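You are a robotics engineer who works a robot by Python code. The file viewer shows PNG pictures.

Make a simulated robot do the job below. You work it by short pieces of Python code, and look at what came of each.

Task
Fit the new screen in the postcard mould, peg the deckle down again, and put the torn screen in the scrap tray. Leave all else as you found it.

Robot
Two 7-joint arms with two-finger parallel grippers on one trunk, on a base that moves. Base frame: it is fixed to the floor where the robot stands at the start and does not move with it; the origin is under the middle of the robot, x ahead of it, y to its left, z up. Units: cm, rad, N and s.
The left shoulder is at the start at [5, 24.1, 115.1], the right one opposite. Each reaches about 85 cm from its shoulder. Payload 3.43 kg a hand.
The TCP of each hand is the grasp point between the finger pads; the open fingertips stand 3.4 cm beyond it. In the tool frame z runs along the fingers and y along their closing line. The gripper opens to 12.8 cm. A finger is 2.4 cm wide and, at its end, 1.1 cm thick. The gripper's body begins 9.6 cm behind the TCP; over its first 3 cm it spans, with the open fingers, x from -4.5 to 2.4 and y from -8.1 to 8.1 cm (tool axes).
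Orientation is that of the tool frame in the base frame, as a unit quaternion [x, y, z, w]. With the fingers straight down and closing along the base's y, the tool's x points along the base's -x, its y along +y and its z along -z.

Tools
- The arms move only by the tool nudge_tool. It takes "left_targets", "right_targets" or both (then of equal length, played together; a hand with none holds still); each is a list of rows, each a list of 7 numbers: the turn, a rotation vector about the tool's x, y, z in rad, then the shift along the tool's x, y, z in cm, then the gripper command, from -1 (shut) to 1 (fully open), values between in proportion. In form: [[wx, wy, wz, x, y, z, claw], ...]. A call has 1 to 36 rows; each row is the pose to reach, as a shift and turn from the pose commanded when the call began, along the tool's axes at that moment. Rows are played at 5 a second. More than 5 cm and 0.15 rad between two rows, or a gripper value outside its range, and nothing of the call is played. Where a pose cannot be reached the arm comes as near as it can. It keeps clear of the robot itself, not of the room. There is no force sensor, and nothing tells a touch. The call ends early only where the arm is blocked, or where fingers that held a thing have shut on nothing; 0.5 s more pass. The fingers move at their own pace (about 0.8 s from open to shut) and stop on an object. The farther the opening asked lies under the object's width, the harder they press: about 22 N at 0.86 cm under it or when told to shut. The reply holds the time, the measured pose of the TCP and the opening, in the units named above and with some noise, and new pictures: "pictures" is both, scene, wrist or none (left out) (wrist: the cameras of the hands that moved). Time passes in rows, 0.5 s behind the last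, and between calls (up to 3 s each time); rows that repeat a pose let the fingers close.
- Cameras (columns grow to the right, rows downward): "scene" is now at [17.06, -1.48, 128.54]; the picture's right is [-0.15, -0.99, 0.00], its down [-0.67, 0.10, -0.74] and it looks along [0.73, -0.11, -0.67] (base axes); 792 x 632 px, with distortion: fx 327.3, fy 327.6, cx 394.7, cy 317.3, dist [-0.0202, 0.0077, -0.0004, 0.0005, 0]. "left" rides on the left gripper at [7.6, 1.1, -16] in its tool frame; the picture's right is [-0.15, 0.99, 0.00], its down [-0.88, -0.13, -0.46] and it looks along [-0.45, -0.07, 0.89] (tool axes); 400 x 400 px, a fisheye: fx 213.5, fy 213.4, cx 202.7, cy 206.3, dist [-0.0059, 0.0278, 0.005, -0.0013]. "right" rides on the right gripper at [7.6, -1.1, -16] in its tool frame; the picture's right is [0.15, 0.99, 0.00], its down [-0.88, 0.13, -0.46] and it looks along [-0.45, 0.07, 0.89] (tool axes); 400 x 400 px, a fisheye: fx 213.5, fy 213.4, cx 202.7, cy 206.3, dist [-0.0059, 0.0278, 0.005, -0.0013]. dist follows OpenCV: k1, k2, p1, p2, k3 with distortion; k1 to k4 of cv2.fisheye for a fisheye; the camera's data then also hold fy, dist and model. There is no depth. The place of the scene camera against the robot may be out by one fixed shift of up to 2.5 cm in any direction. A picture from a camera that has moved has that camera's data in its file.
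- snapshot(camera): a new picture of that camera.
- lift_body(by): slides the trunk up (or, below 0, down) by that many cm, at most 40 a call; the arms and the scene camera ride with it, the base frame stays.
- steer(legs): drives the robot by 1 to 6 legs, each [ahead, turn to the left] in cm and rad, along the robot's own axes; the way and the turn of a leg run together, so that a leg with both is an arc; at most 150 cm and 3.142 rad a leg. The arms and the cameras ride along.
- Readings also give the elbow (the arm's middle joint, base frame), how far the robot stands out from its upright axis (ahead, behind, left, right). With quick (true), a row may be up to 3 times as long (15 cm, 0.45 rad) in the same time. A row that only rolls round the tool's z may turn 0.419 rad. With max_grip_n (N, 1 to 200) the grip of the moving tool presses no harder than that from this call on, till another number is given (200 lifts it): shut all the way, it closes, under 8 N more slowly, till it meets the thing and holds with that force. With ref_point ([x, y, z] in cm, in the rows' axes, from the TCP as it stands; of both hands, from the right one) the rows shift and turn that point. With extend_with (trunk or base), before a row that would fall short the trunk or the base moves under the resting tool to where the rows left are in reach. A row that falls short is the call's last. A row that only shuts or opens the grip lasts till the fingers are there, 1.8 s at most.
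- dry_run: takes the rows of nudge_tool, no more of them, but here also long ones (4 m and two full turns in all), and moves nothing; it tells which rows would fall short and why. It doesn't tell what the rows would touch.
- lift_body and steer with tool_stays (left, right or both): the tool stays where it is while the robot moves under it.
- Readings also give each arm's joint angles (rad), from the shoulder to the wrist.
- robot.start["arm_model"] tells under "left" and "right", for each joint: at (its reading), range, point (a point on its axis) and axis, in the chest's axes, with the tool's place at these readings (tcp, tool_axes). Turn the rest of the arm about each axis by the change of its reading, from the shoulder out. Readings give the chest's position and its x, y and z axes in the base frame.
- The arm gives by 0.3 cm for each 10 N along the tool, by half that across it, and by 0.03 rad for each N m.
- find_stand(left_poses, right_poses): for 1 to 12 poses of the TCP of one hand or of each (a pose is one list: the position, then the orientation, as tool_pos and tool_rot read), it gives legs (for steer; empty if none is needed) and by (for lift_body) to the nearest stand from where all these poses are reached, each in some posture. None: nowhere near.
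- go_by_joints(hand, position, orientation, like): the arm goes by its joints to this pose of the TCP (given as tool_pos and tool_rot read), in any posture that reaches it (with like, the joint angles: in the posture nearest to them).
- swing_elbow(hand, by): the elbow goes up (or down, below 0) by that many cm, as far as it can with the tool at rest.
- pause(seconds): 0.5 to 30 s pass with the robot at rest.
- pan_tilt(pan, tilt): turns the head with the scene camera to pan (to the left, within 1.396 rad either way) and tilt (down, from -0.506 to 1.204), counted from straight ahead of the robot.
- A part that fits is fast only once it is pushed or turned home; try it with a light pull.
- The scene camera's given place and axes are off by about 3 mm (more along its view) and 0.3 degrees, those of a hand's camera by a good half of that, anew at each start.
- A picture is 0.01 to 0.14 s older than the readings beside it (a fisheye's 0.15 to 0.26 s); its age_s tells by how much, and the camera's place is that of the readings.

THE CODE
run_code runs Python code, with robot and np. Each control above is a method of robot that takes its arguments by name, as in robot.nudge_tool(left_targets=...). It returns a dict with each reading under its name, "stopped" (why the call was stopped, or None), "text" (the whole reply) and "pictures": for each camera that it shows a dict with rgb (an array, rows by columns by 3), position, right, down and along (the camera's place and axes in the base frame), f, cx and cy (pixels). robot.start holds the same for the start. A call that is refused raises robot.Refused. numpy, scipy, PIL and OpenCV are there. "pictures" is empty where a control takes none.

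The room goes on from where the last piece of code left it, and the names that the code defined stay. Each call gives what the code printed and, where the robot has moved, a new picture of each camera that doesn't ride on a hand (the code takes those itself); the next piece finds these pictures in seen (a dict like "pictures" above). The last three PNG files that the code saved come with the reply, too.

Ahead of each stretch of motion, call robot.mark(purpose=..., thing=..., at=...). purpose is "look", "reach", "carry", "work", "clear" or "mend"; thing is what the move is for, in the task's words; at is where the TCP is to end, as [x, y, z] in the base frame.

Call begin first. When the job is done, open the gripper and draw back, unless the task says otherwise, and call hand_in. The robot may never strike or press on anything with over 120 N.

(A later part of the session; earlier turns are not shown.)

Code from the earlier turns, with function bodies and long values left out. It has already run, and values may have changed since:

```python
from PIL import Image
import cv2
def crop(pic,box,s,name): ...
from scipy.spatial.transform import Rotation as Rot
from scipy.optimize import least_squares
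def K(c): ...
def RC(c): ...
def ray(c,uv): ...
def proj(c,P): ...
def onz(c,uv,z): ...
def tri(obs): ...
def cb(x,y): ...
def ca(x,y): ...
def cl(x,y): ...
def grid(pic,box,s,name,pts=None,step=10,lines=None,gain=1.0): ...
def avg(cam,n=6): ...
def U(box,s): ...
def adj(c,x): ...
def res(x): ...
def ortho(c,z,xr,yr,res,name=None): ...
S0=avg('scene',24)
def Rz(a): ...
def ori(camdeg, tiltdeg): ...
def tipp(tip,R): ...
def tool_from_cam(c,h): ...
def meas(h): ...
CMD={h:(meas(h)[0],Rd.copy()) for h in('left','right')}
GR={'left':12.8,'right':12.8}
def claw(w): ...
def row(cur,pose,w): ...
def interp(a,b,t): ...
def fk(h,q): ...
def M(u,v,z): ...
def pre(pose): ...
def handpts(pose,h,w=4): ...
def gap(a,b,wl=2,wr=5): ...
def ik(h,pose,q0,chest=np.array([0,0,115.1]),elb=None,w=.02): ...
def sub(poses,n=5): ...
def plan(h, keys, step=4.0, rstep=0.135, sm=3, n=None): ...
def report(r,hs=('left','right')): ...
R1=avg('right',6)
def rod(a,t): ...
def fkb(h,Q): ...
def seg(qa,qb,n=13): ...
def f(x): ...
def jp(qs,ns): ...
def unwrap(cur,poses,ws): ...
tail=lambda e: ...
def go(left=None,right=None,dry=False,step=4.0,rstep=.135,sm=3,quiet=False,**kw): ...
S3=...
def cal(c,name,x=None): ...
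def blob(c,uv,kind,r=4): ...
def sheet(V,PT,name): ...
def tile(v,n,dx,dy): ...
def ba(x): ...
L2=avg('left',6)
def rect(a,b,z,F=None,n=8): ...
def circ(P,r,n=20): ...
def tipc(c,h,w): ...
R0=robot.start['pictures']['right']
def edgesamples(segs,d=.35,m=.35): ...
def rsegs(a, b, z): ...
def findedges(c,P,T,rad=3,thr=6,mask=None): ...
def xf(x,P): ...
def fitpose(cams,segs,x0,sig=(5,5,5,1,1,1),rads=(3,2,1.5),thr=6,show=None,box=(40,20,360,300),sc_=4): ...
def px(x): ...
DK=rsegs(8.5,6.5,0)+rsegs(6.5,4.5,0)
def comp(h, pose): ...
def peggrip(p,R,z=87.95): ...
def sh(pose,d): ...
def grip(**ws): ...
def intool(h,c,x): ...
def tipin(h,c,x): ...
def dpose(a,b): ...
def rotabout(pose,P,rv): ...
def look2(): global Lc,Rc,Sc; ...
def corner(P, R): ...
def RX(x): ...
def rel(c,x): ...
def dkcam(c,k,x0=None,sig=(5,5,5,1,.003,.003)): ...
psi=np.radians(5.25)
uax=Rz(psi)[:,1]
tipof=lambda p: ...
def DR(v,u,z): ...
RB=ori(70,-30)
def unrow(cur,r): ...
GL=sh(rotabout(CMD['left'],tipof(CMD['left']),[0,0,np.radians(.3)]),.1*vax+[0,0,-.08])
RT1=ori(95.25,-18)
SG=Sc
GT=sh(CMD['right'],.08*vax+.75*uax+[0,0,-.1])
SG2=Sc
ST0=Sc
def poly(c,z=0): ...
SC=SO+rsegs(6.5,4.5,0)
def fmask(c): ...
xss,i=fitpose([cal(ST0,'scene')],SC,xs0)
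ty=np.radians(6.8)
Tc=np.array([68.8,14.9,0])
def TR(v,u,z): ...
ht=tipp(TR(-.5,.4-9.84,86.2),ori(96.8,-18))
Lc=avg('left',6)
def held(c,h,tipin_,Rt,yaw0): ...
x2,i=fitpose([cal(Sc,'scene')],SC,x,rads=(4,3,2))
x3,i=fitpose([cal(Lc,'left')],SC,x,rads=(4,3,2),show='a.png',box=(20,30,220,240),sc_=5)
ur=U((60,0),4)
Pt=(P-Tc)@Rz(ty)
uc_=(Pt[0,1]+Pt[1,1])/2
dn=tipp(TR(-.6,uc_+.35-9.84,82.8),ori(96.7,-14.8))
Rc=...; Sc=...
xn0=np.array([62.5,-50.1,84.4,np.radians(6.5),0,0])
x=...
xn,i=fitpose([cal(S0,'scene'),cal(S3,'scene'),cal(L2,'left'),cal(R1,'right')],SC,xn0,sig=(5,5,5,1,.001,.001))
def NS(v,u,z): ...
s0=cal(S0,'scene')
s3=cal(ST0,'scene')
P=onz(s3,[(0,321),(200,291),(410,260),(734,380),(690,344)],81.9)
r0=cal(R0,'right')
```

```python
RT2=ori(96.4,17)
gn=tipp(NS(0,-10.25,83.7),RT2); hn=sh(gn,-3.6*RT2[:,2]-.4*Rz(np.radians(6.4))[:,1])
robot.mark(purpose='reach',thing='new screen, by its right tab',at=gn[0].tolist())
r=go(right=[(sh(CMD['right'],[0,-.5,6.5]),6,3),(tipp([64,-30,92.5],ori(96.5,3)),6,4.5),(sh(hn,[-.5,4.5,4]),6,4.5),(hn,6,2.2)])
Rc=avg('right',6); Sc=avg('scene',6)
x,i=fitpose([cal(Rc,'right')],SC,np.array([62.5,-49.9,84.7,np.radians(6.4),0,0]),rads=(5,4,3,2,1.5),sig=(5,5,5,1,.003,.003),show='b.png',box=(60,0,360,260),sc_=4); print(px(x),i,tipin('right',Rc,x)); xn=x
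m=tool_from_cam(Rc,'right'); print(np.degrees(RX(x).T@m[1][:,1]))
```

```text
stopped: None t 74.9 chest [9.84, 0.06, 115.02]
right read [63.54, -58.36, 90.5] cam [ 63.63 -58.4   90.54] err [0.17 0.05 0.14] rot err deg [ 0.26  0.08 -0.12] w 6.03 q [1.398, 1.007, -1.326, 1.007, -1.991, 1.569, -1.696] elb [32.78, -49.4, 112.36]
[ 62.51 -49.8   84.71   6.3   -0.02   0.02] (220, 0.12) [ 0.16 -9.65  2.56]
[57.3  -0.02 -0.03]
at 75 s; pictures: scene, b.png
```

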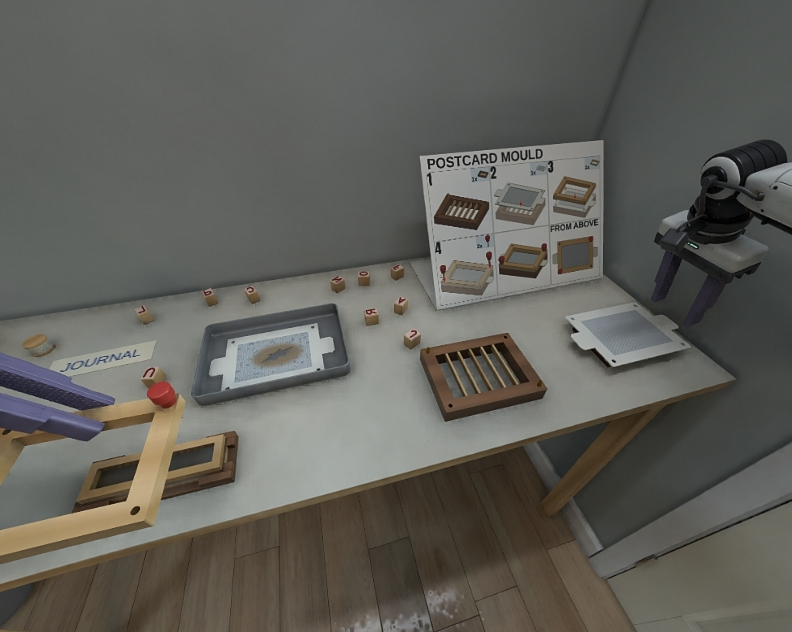

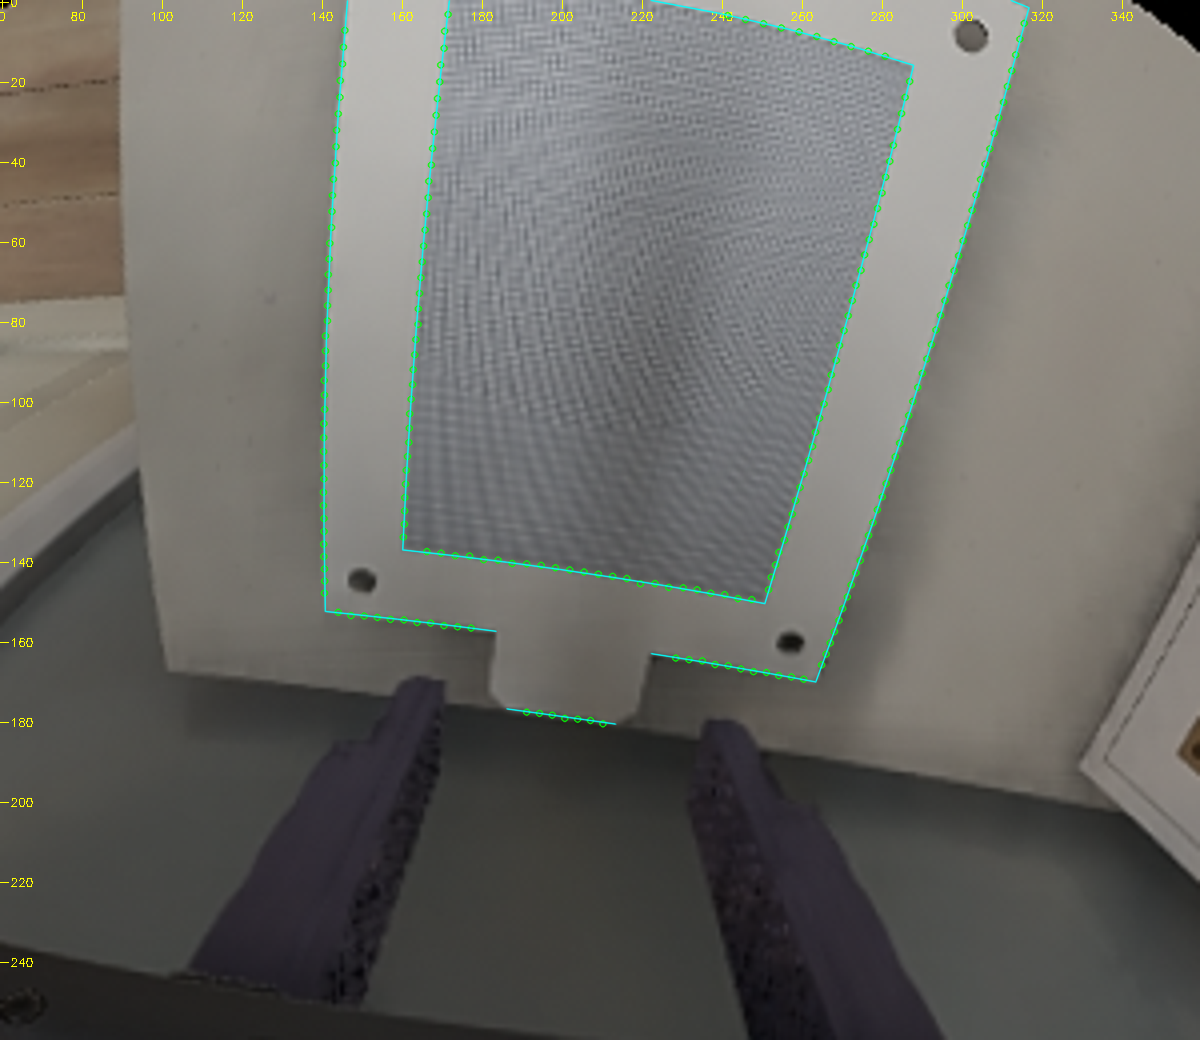

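```python
Rn=Rz(xn[3]); d=Rn@(np.array([-.02,-10.3,-.9])-tipin('right',Rc,xn))
GN=sh(CMD['right'],d)
robot.mark(purpose='reach',thing='new screen, by its right tab',at=GN[0].tolist())
r=go(right=[(GN,5.2,1.2)],sm=2)
Rc=avg('right',6); x,i=fitpose([cal(Rc,'right')],SC,xn,rads=(5,4,3,2,1.5),sig=(5,5,5,1,.003,.003)); ti=tipin('right',Rc,x); print(px(x),i,ti)
if abs(ti[0])<.25 and -10.55<ti[1]<-10.05 and -1.25<ti[2]<-.65:
    r=grip(right=0)
    Rc=avg('right',6); x,i=fitpose([cal(Rc,'right')],SC,x,rads=(5,4,3,2,1.5),show='b.png',box=(60,0,360,260),sc_=4); ti=tipin('right',Rc,x); print(px(x),i,ti)
Sc=avg('scene',8); SM=Sc
MO=rsegs(8.5,6.5,0)+rsegs(6.5,4.5,0)
xm,i=fitpose([cal(SM,'scene')],MO,xss-[0,0,.15,0,0,0],sig=(5,5,.001,1,.0001,.0001),rads=(2,1.5),thr=4,show='c.png',box=(400,300,580,430),sc_=7); print(px(xm),i,px(xss))
```

```text
stopped: None t 76.1 chest [9.84, 0.06, 115.02]
right read [63.38, -58.99, 87.0] cam [ 63.39 -58.87  86.88] err [ 0.04  0.25 -0.05] rot err deg [-0.04  0.22 -0.22] w 5.28 q [1.332, 0.998, -1.337, 0.977, -1.991, 1.489, -1.691] elb [32.85, -48.68, 111.41]
[ 62.48 -49.74  84.63   6.28  -0.02   0.03] (195, 0.12) [ -0.12 -10.17  -1.  ]
stopped: None t 77.2 chest [9.84, 0.06, 115.02]
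right read [63.39, -58.98, 86.99] cam [ 63.38 -58.86  86.86] err [ 0.04  0.26 -0.08] rot err deg [-0.03  0.22 -0.23] w 3.87 q [1.332, 0.997, -1.337, 0.977, -1.991, 1.491, -1.691] elb [32.85, -48.68, 111.41]
[ 62.39 -49.73  84.66   6.39   0.05   0.04] (195, 0.12) [ -0.05 -10.17  -1.04]
[ 57.95 -19.78  84.76   5.44   0.05  -0.17] (282, 0.14) [ 58.   -19.78  84.91   5.36   0.05  -0.17]
at 77 s; pictures: scene, b.png, c.png
```

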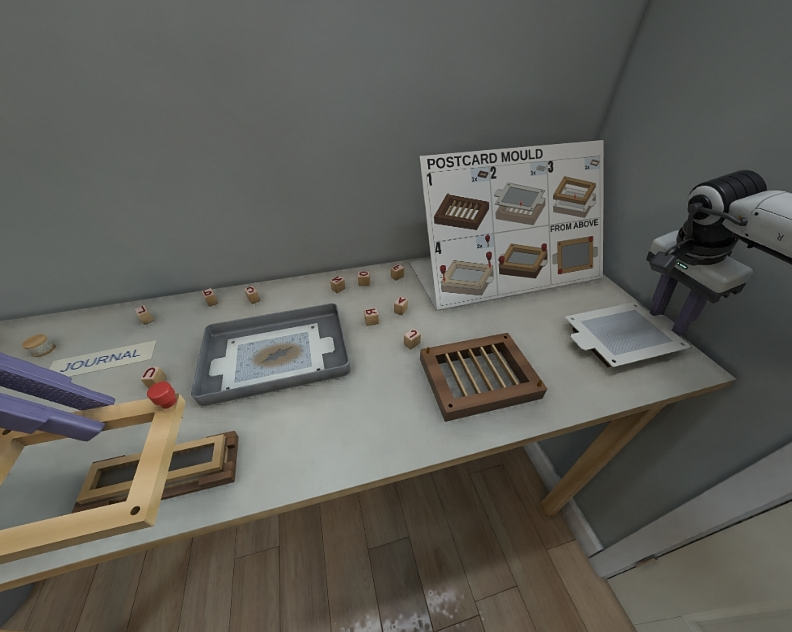

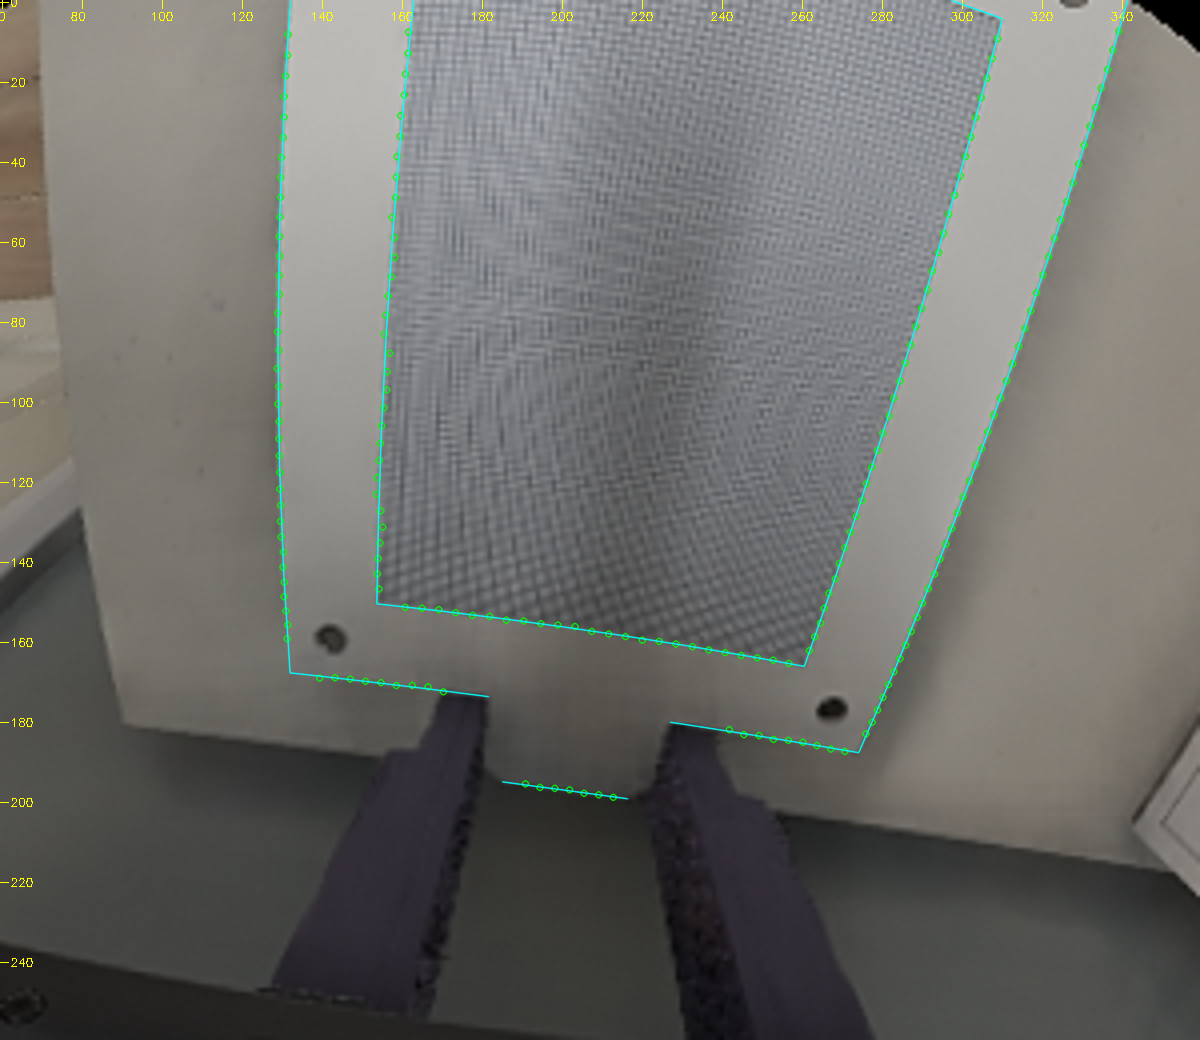

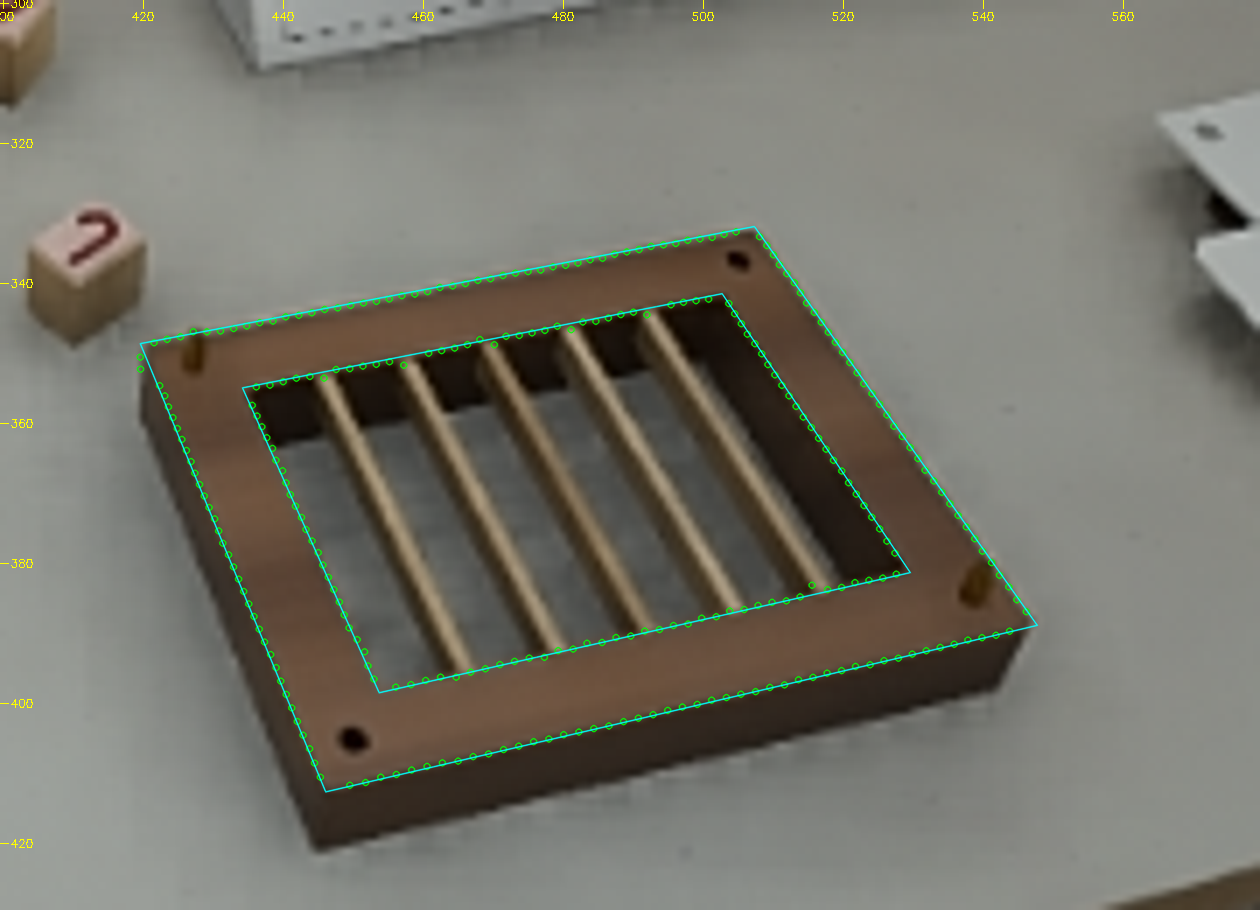

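```python
TI=np.array([-.05,-10.17,-1.04]); RT3=ori(95.25,17)
seat=tipp(tipof(GT)+Rz(psi)@(TI-np.array([-.03,-9.84,-.94])),RT3)
robot.mark(purpose='carry',thing='new screen onto the postcard mould',at=seat[0].tolist())
r=go(right=[(sh(GN,[0,.3,3.8]),0,1.3),(sh(seat,[0,-.5,4.2]),0,3.5),(sh(seat,[0,0,1.7]),0,1)])
Rc=avg('right',6); Sc=avg('scene',8); Lc=avg('left',6)
x,i=fitpose([cal(Rc,'right')],SC,held(Rc,'right',TI,RT3,psi),rads=(5,4,3,2,1.5),show='b.png',box=(60,0,360,260),sc_=4); print(px(x),i,tipin('right',Rc,x))
x2,i=fitpose([cal(Sc,'scene')],SC,x,rads=(4,3,2,1.5),show='c.png',box=(400,290,580,430),sc_=7); print(px(x2),i,'diff to seat',px(x2)-px(xss))
```

```text
stopped: None t 80.8 chest [9.84, -0.07, 115.14]
right read [58.92, -29.14, 88.59] cam [ 58.99 -29.14  88.71] err [-0.02  0.09  0.01] rot err deg [-0.23  0.28 -0.03] w 3.87 q [1.372, 0.77, -1.422, 1.672, -1.922, 1.81, -0.798] elb [37.9, -44.52, 111.02]
[ 58.15 -20.02  86.47   5.41  -0.13   0.18] (191, 0.12) [ -0.04 -10.17  -1.03]
[ 57.9  -19.89  86.4    5.5   -0.11  -0.22] (262, 0.13) diff to seat [-0.1  -0.11  1.5   0.15 -0.15 -0.04]
at 81 s; pictures: scene, b.png, c.png
```

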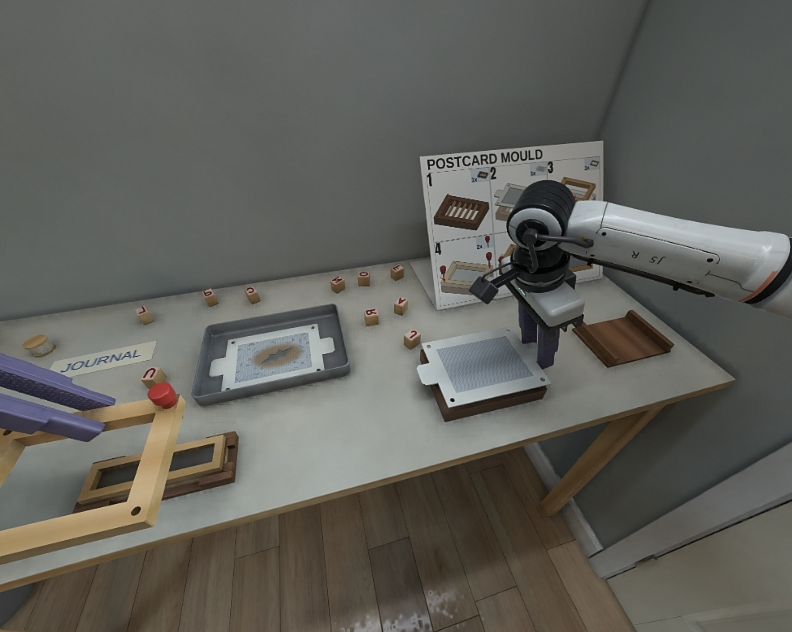

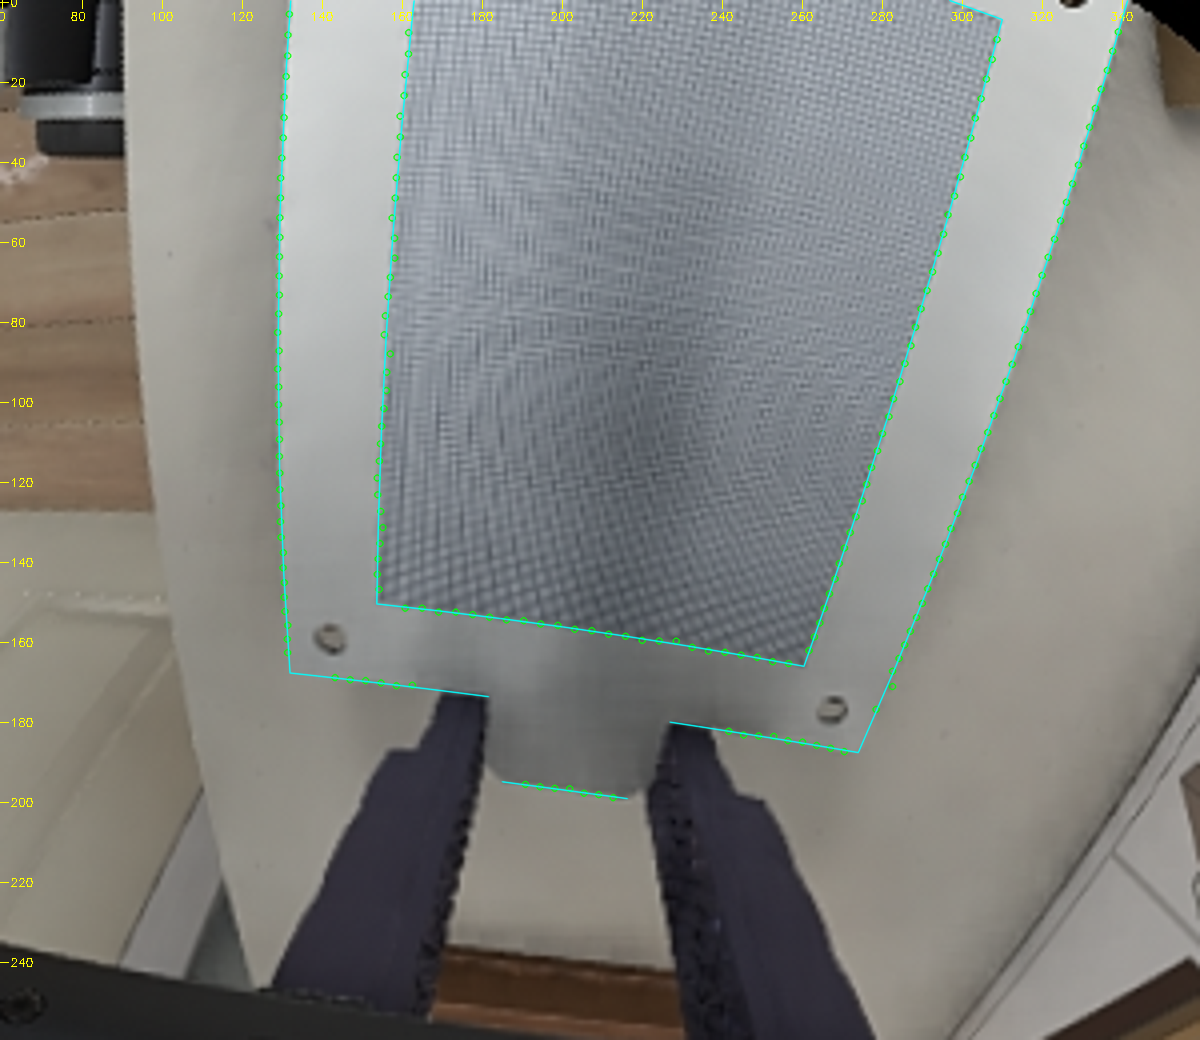

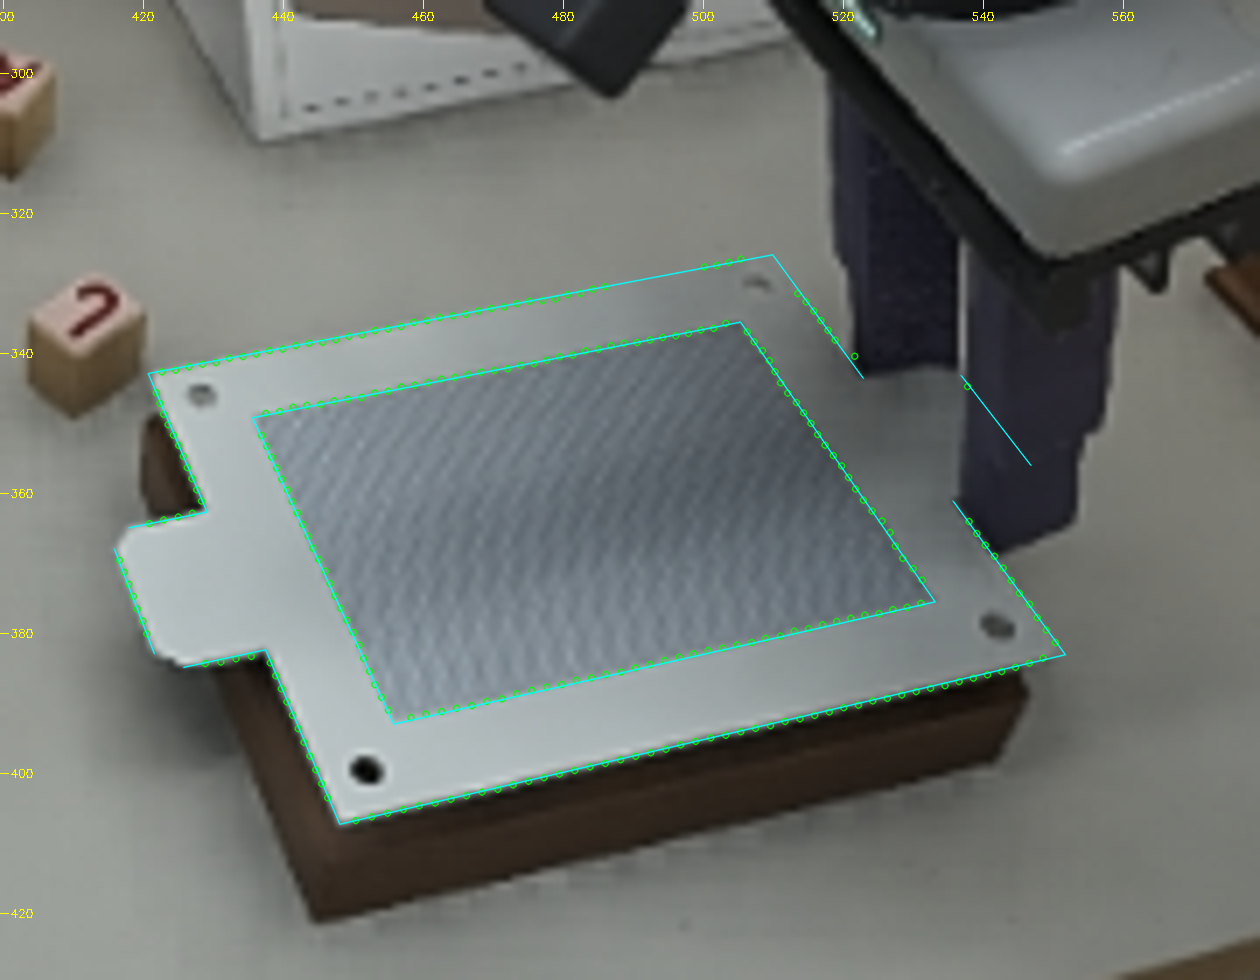

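```python
SREF=cal(ST0,'scene')
FP=[((412,337),83.6),((371,316),83.6),((401,305),83.6),((338,283),83.6),((364,278),83.6),((397,271),83.6),((252,294),83.6),((210,296),83.6),((437,306),82.2),((446,418),82.3),((541,396),82.3),((731,380),81.7),((600,273),82.3),((347,373),82.5),((38,345),83.5)]
def register(c,verbose=True):
    c=cal(c,'scene'); g0=cv2.cvtColor(SREF['rgb'],cv2.COLOR_RGB2GRAY).astype(np.float32); g1=cv2.cvtColor(c['rgb'],cv2.COLOR_RGB2GRAY).astype(np.float32)
    P=[];Q=[]
    for (x,y),z in FP:
        X=onz(SREF,[(x,y)],z)[0]; p=proj(c,X)[0]; r=8 if z>83 else 5
        W=np.array([[1,0,p[0]-r],[0,1,p[1]-r]],np.float32)
        try: cc,W=cv2.findTransformECC(g0[y-r:y+r+1,x-r:x+r+1].copy(),g1,W,cv2.MOTION_TRANSLATION,(3,50,1e-5),None,1)
        except cv2.error: continue
        q=W[:,2]+r
        if cc>.97 and np.linalg.norm(q-p)<3: P.append(X);Q.append(q)
    P=np.array(P);Q=np.array(Q)
    so=least_squares(lambda x:np.r_[((proj(adj(c,x),P)-Q)/.12).ravel(),x[:3]/.1,x[3:]/.001],np.zeros(6),loss='soft_l1')
    if verbose: print('reg',len(P),(proj(c,P)-Q).mean(0),so.x[:3],np.abs(so.fun[:-6]).mean()*.12)
    return adj(c,so.x)
cs=register(Sc)
x2,i=fitpose([cs],SC,x2,rads=(2,1.5)); print(px(x2)-px(xss))
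for P in([5.5,7.5,0],[-5.5,-7.5,0]): print(xf(x2,P)-xf(xss,P))
```

```text
reg 12 [-0.04 -0.01] [-0.03 -0.01 -0.01] 0.04664297247433306
[-0.1  -0.11  1.5   0.16 -0.14 -0.06]
[-0.13 -0.1   1.49]
[-0.08 -0.12  1.51]
at 81 s; pictures: none, as the robot has not moved
```

```python
def chk(dz,show=True):
    global x2,Sc,Rc
    Sc=avg('scene',8); Rc=avg('right',4); cs=register(Sc)
    x2,i=fitpose([cs],SC,np.r_[xss[:2],xss[2]+dz,xss[3:]],rads=(3,2,1.5)); d=px(x2)-px(xss); print('diff',d,i,[xf(x2,P)-xf(xss,P) for P in([5.5,7.5,0],[-5.5,-7.5,0])])
    if show: grid(Sc,(400,300,580,430),7,'c.png',step=20); grid(Rc,(100,0,360,220),4,'b.png',step=20)
    return d
tg=sh(rotabout(CMD['right'],[58.1,-19.9,86],[0,0,np.radians(-.15)]),[.11,.10,-.42])
r=go(right=[(tg,0,.25)],sm=1); d=chk(1.08)
```

```text
stopped: None t 81.5 chest [9.83, -0.07, 115.14]
right read [59.06, -28.95, 88.25] cam [ 59.16 -29.04  88.17] err [ 0.07  0.1  -0.11] rot err deg [-0.29  0.28  0.14] w 3.87 q [1.367, 0.763, -1.426, 1.667, -1.927, 1.803, -0.798] elb [38.23, -44.23, 110.58]
reg 12 [-0.03 -0.  ] [-0.02 -0.   -0.01] 0.03942504404434525
diff [-0.04  0.02  1.09  0.14 -0.13  0.04] (265, 0.12) [array([-0.05,  0.03,  1.07]), array([-0.02,  0.  ,  1.11])]
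at 82 s; pictures: scene, c.png, b.png
```

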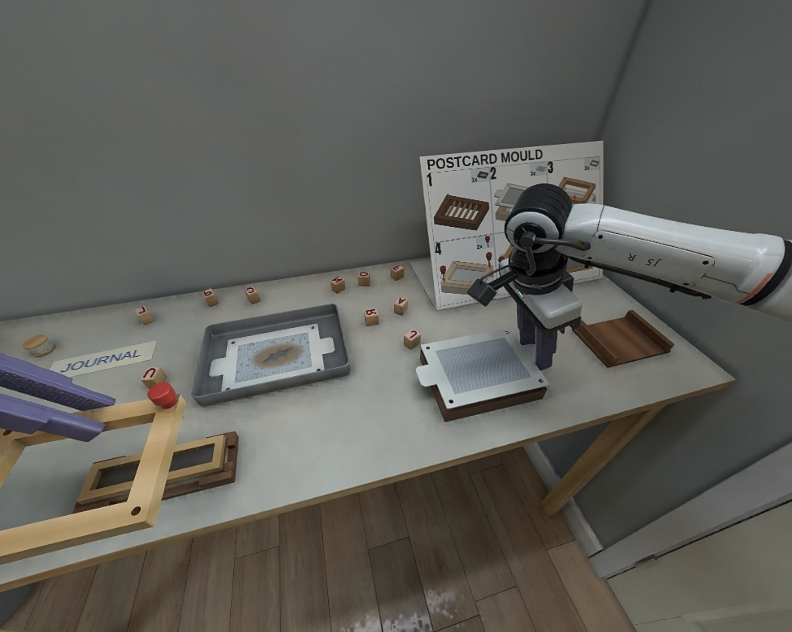

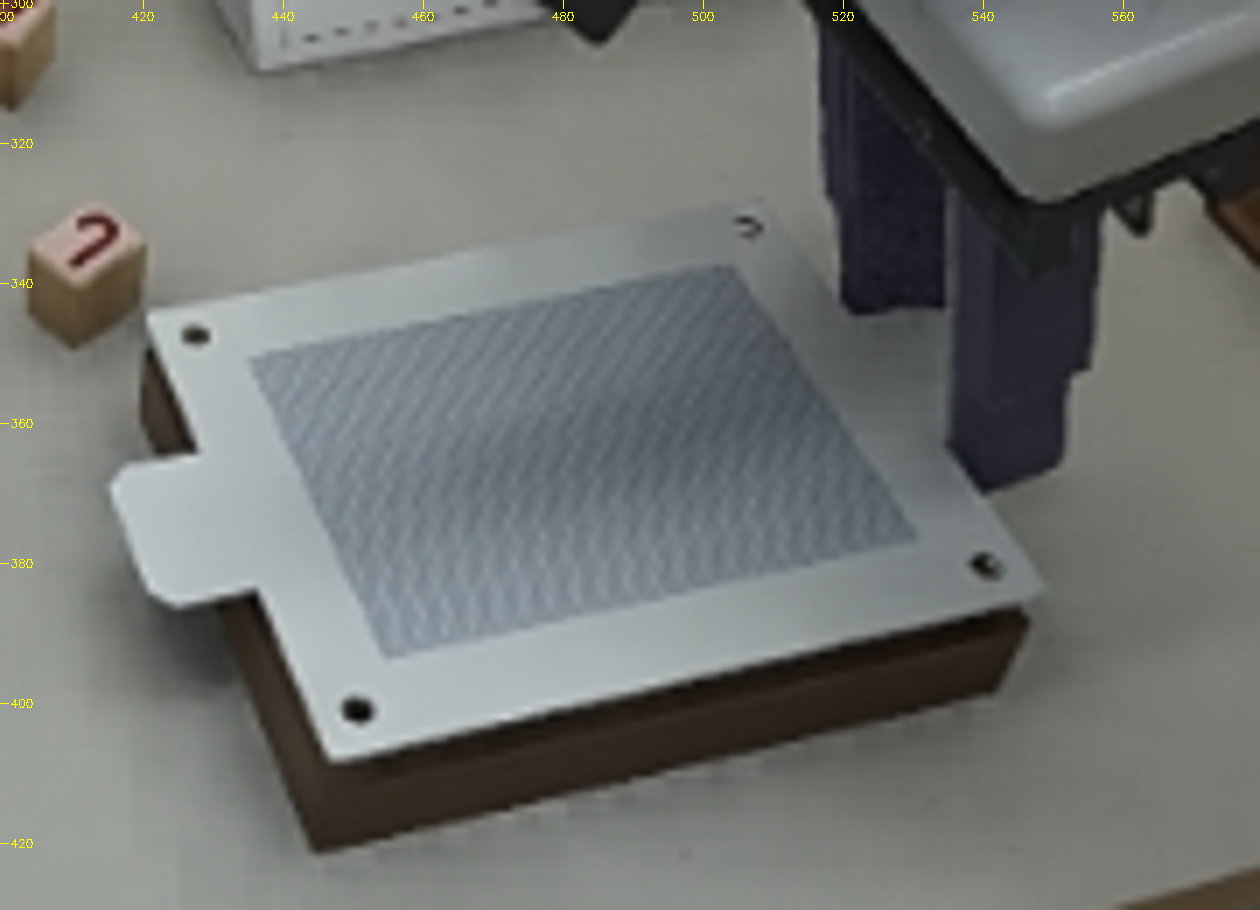

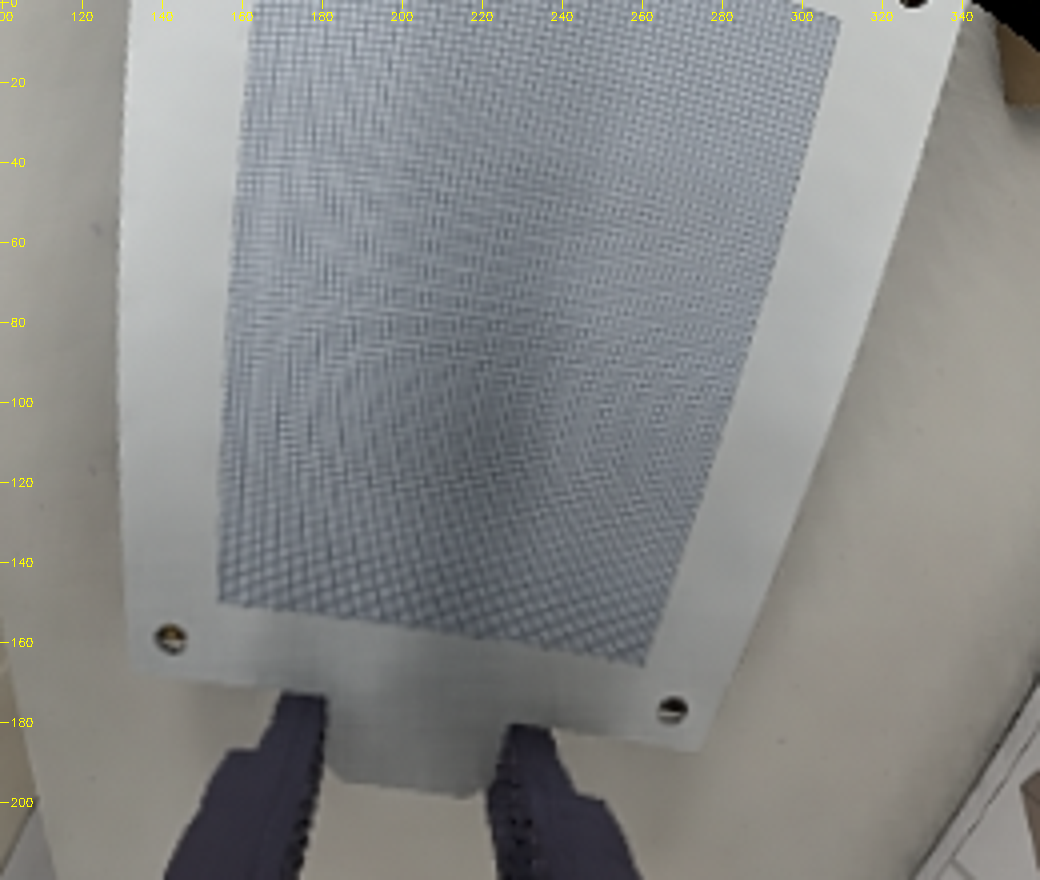

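```python
tg=sh(CMD['right'],[.03,-.04,-1.07])
r=go(right=[(tg,0,.3)],sm=2); d=chk(0.02)
```

```text
stopped: None t 82.7 chest [9.83, -0.07, 115.14]
right read [59.15, -28.97, 87.21] cam [ 59.06 -29.29  87.31] err [-0.07 -0.12  0.1 ] rot err deg [-0.17  0.15  0.18] w 3.87 q [1.349, 0.763, -1.435, 1.662, -1.941, 1.784, -0.796] elb [38.06, -44.13, 110.29]
reg 12 [-0.07  0.02] [-0.02  0.02 -0.05] 0.05576085736750732
diff [ 0.01 -0.05  0.06  0.12 -0.17 -0.07] (261, 0.13) [array([-0.  , -0.04,  0.05]), array([ 0.03, -0.06,  0.08])]
at 83 s; pictures: scene, c.png, b.png
```

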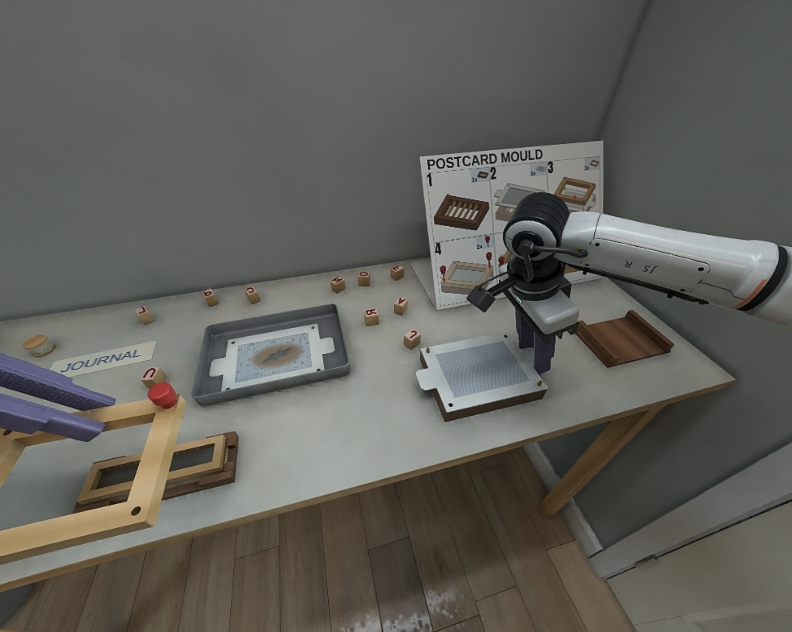

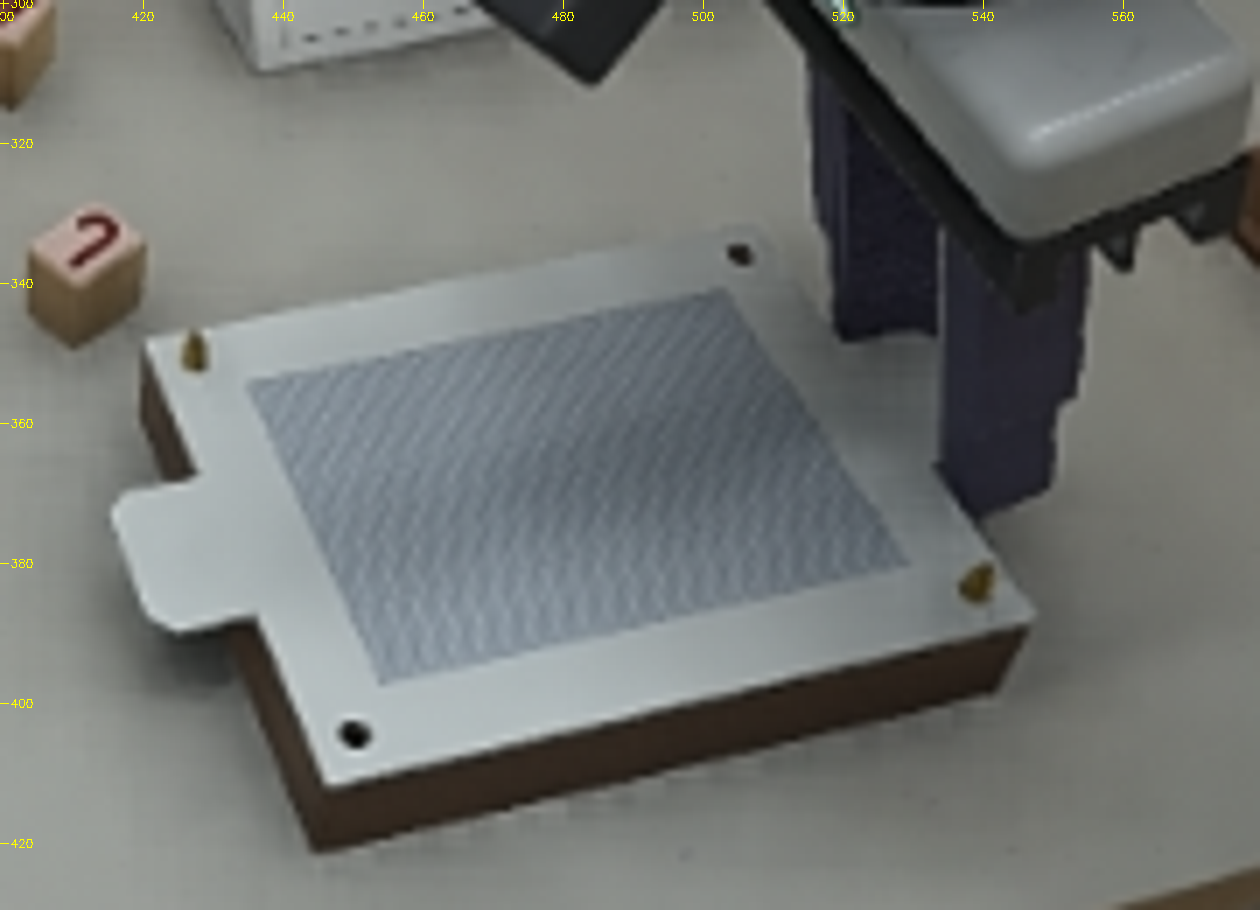

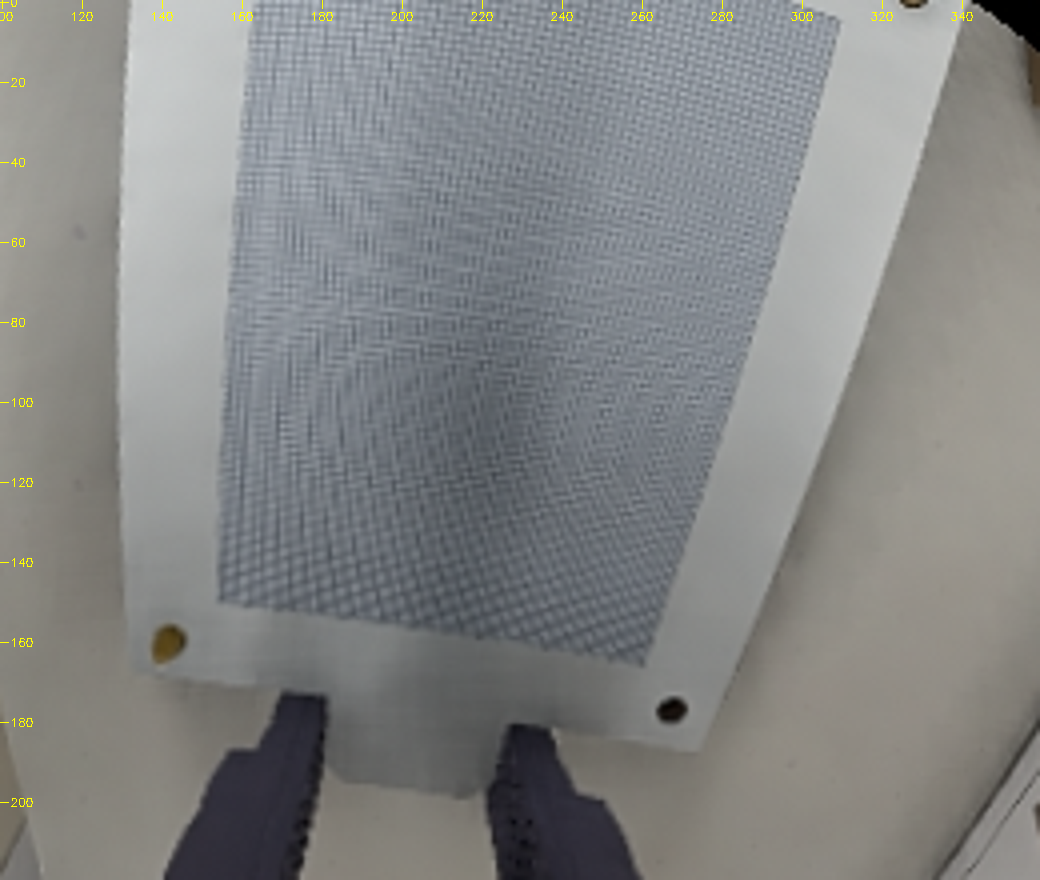

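```python
wait=tipp(DR(4.3,-12.5,3),RB)
robot.mark(purpose='clear',thing='new screen: let go on the mould',at=wait[0].tolist())
r=grip(right=6)
kr=[(sh(CMD['right'],-2*uax+[0,0,.6]),6,1.2),(wait,4.2,3)]
kl=[(sh(GL,[0,.3,7]),0,3.6),(sh(GL,[0,0,3.0]),0,1.3)]
n=max(len(plan('left',kl)),len(plan('right',kr))); pl=plan('left',kl,n=n); pr=plan('right',kr); pr=pr+[pr[-1]]*(n-len(pr))
g=[float(round(gap(unrow(CMD['left'],a),unrow(CMD['right'],b),2,(b[6]+1)*6.4),1)) for a,b in zip(pl,pr)]; print(g)
robot.mark(purpose='carry',thing='deckle with its pegs back onto the mould',at=GL[0].tolist())
if min(g)>3 and 'every row' in robot.dry_run(left_targets=pl,right_targets=pr)['text']:
    r=robot.nudge_tool(left_targets=pl,right_targets=pr); CMD['left']=kl[-1][0]; CMD['right']=wait; GR['right']=4.2; report(r)
xdk,i=fitpose([register(SG2)],DK,xss+[0,0,1.6,0,0,0],rads=(3,2,1.5)); print('deckle ref',px(xdk),i)
def chkd(dz):
    global Sc,Rc,Lc,x2
    Sc=avg('scene',8); Rc=avg('right',6); Lc=avg('left',6); cs=register(Sc)
    x2,i=fitpose([cs],DK,xdk+[0,0,dz,0,0,0],rads=(3,2,1.5),show='c.png',box=(400,280,580,430),sc_=7); print('diff',px(x2)-px(xdk),i,[xf(x2,P)-xf(xdk,P) for P in([5.5,7.5,-1.6],[-5.5,-7.5,-1.6])])
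    x,i=fitpose([cal(Rc,'right')],DK,x2+[.15,-.15,-.1,0,0,0],rads=(4,3,2,1.5),show='b.png'); print('R',px(x),i)
    x,i=fitpose([cal(Lc,'left')],DK,x2+[.15,-.15,-.1,0,0,0],rads=(4,3,2,1.5),show='a.png'); print('L',px(x),i,tipin('left',Lc,x))
chkd(3.0)
```

```text
stopped: None t 83.5 chest [9.83, -0.06, 115.14]
right read [59.16, -28.95, 87.21] cam [ 59.07 -29.27  87.3 ] err [-0.05 -0.1   0.09] rot err deg [-0.17  0.15  0.2 ] w 5.98 q [1.349, 0.763, -1.435, 1.66, -1.941, 1.784, -0.798] elb [38.06, -44.13, 110.29]
[40.7, 39.3, 37.6, 36.3, 35.0, 34.1, 33.4, 32.6, 30.3, 26.7, 23.2, 19.7, 16.2, 12.9, 10.6, 9.3, 9.1, 9.0, 9.0]
stopped: None t 88.3 chest [9.83, -0.03, 114.95]
left read [63.55, -18.17, 91.26] cam [ 63.52 -18.22  91.2 ] err [ 0.05 -0.1  -0.02] rot err deg [-0.04 -0.12 -0.2 ] w 1.96 q [1.529, -0.098, -1.641, 0.937, -1.288, 0.995, -0.541] elb [45.5, 19.01, 113.42]
right read [63.01, -33.82, 92.3] cam [ 62.95 -33.92  92.37] err [-0.02  0.07  0.08] rot err deg [-0.12  0.02  0.19] w 4.28 q [1.182, 1.098, -1.077, 1.419, -1.339, 1.382, -0.974] elb [29.85, -50.91, 110.12]
reg 4 [-0.04 -0.1 ] [ 0.02  0.01 -0.  ] 0.08937892191622153
deckle ref [ 58.12 -19.8   86.37   5.19   0.02   0.02] (239, 0.12)
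reg 4 [-0.08  0.03] [-0.01  0.03 -0.01] 0.04758135448566492
diff [-0.11 -0.03  2.83 -0.14  0.36 -0.26] (245, 0.12) [array([-0.09, -0.03,  2.9 ]), array([-0.12, -0.01,  2.75])]
R [ 58.12 -19.96  89.15   5.06   0.44  -0.31] (251, 0.12)
L [ 58.17 -19.98  89.15   5.21   0.68  -0.45] (182, 0.12) [ 5.48 -0.56 -0.87]
at 88 s; pictures: scene, c.png, b.png, a.png
```

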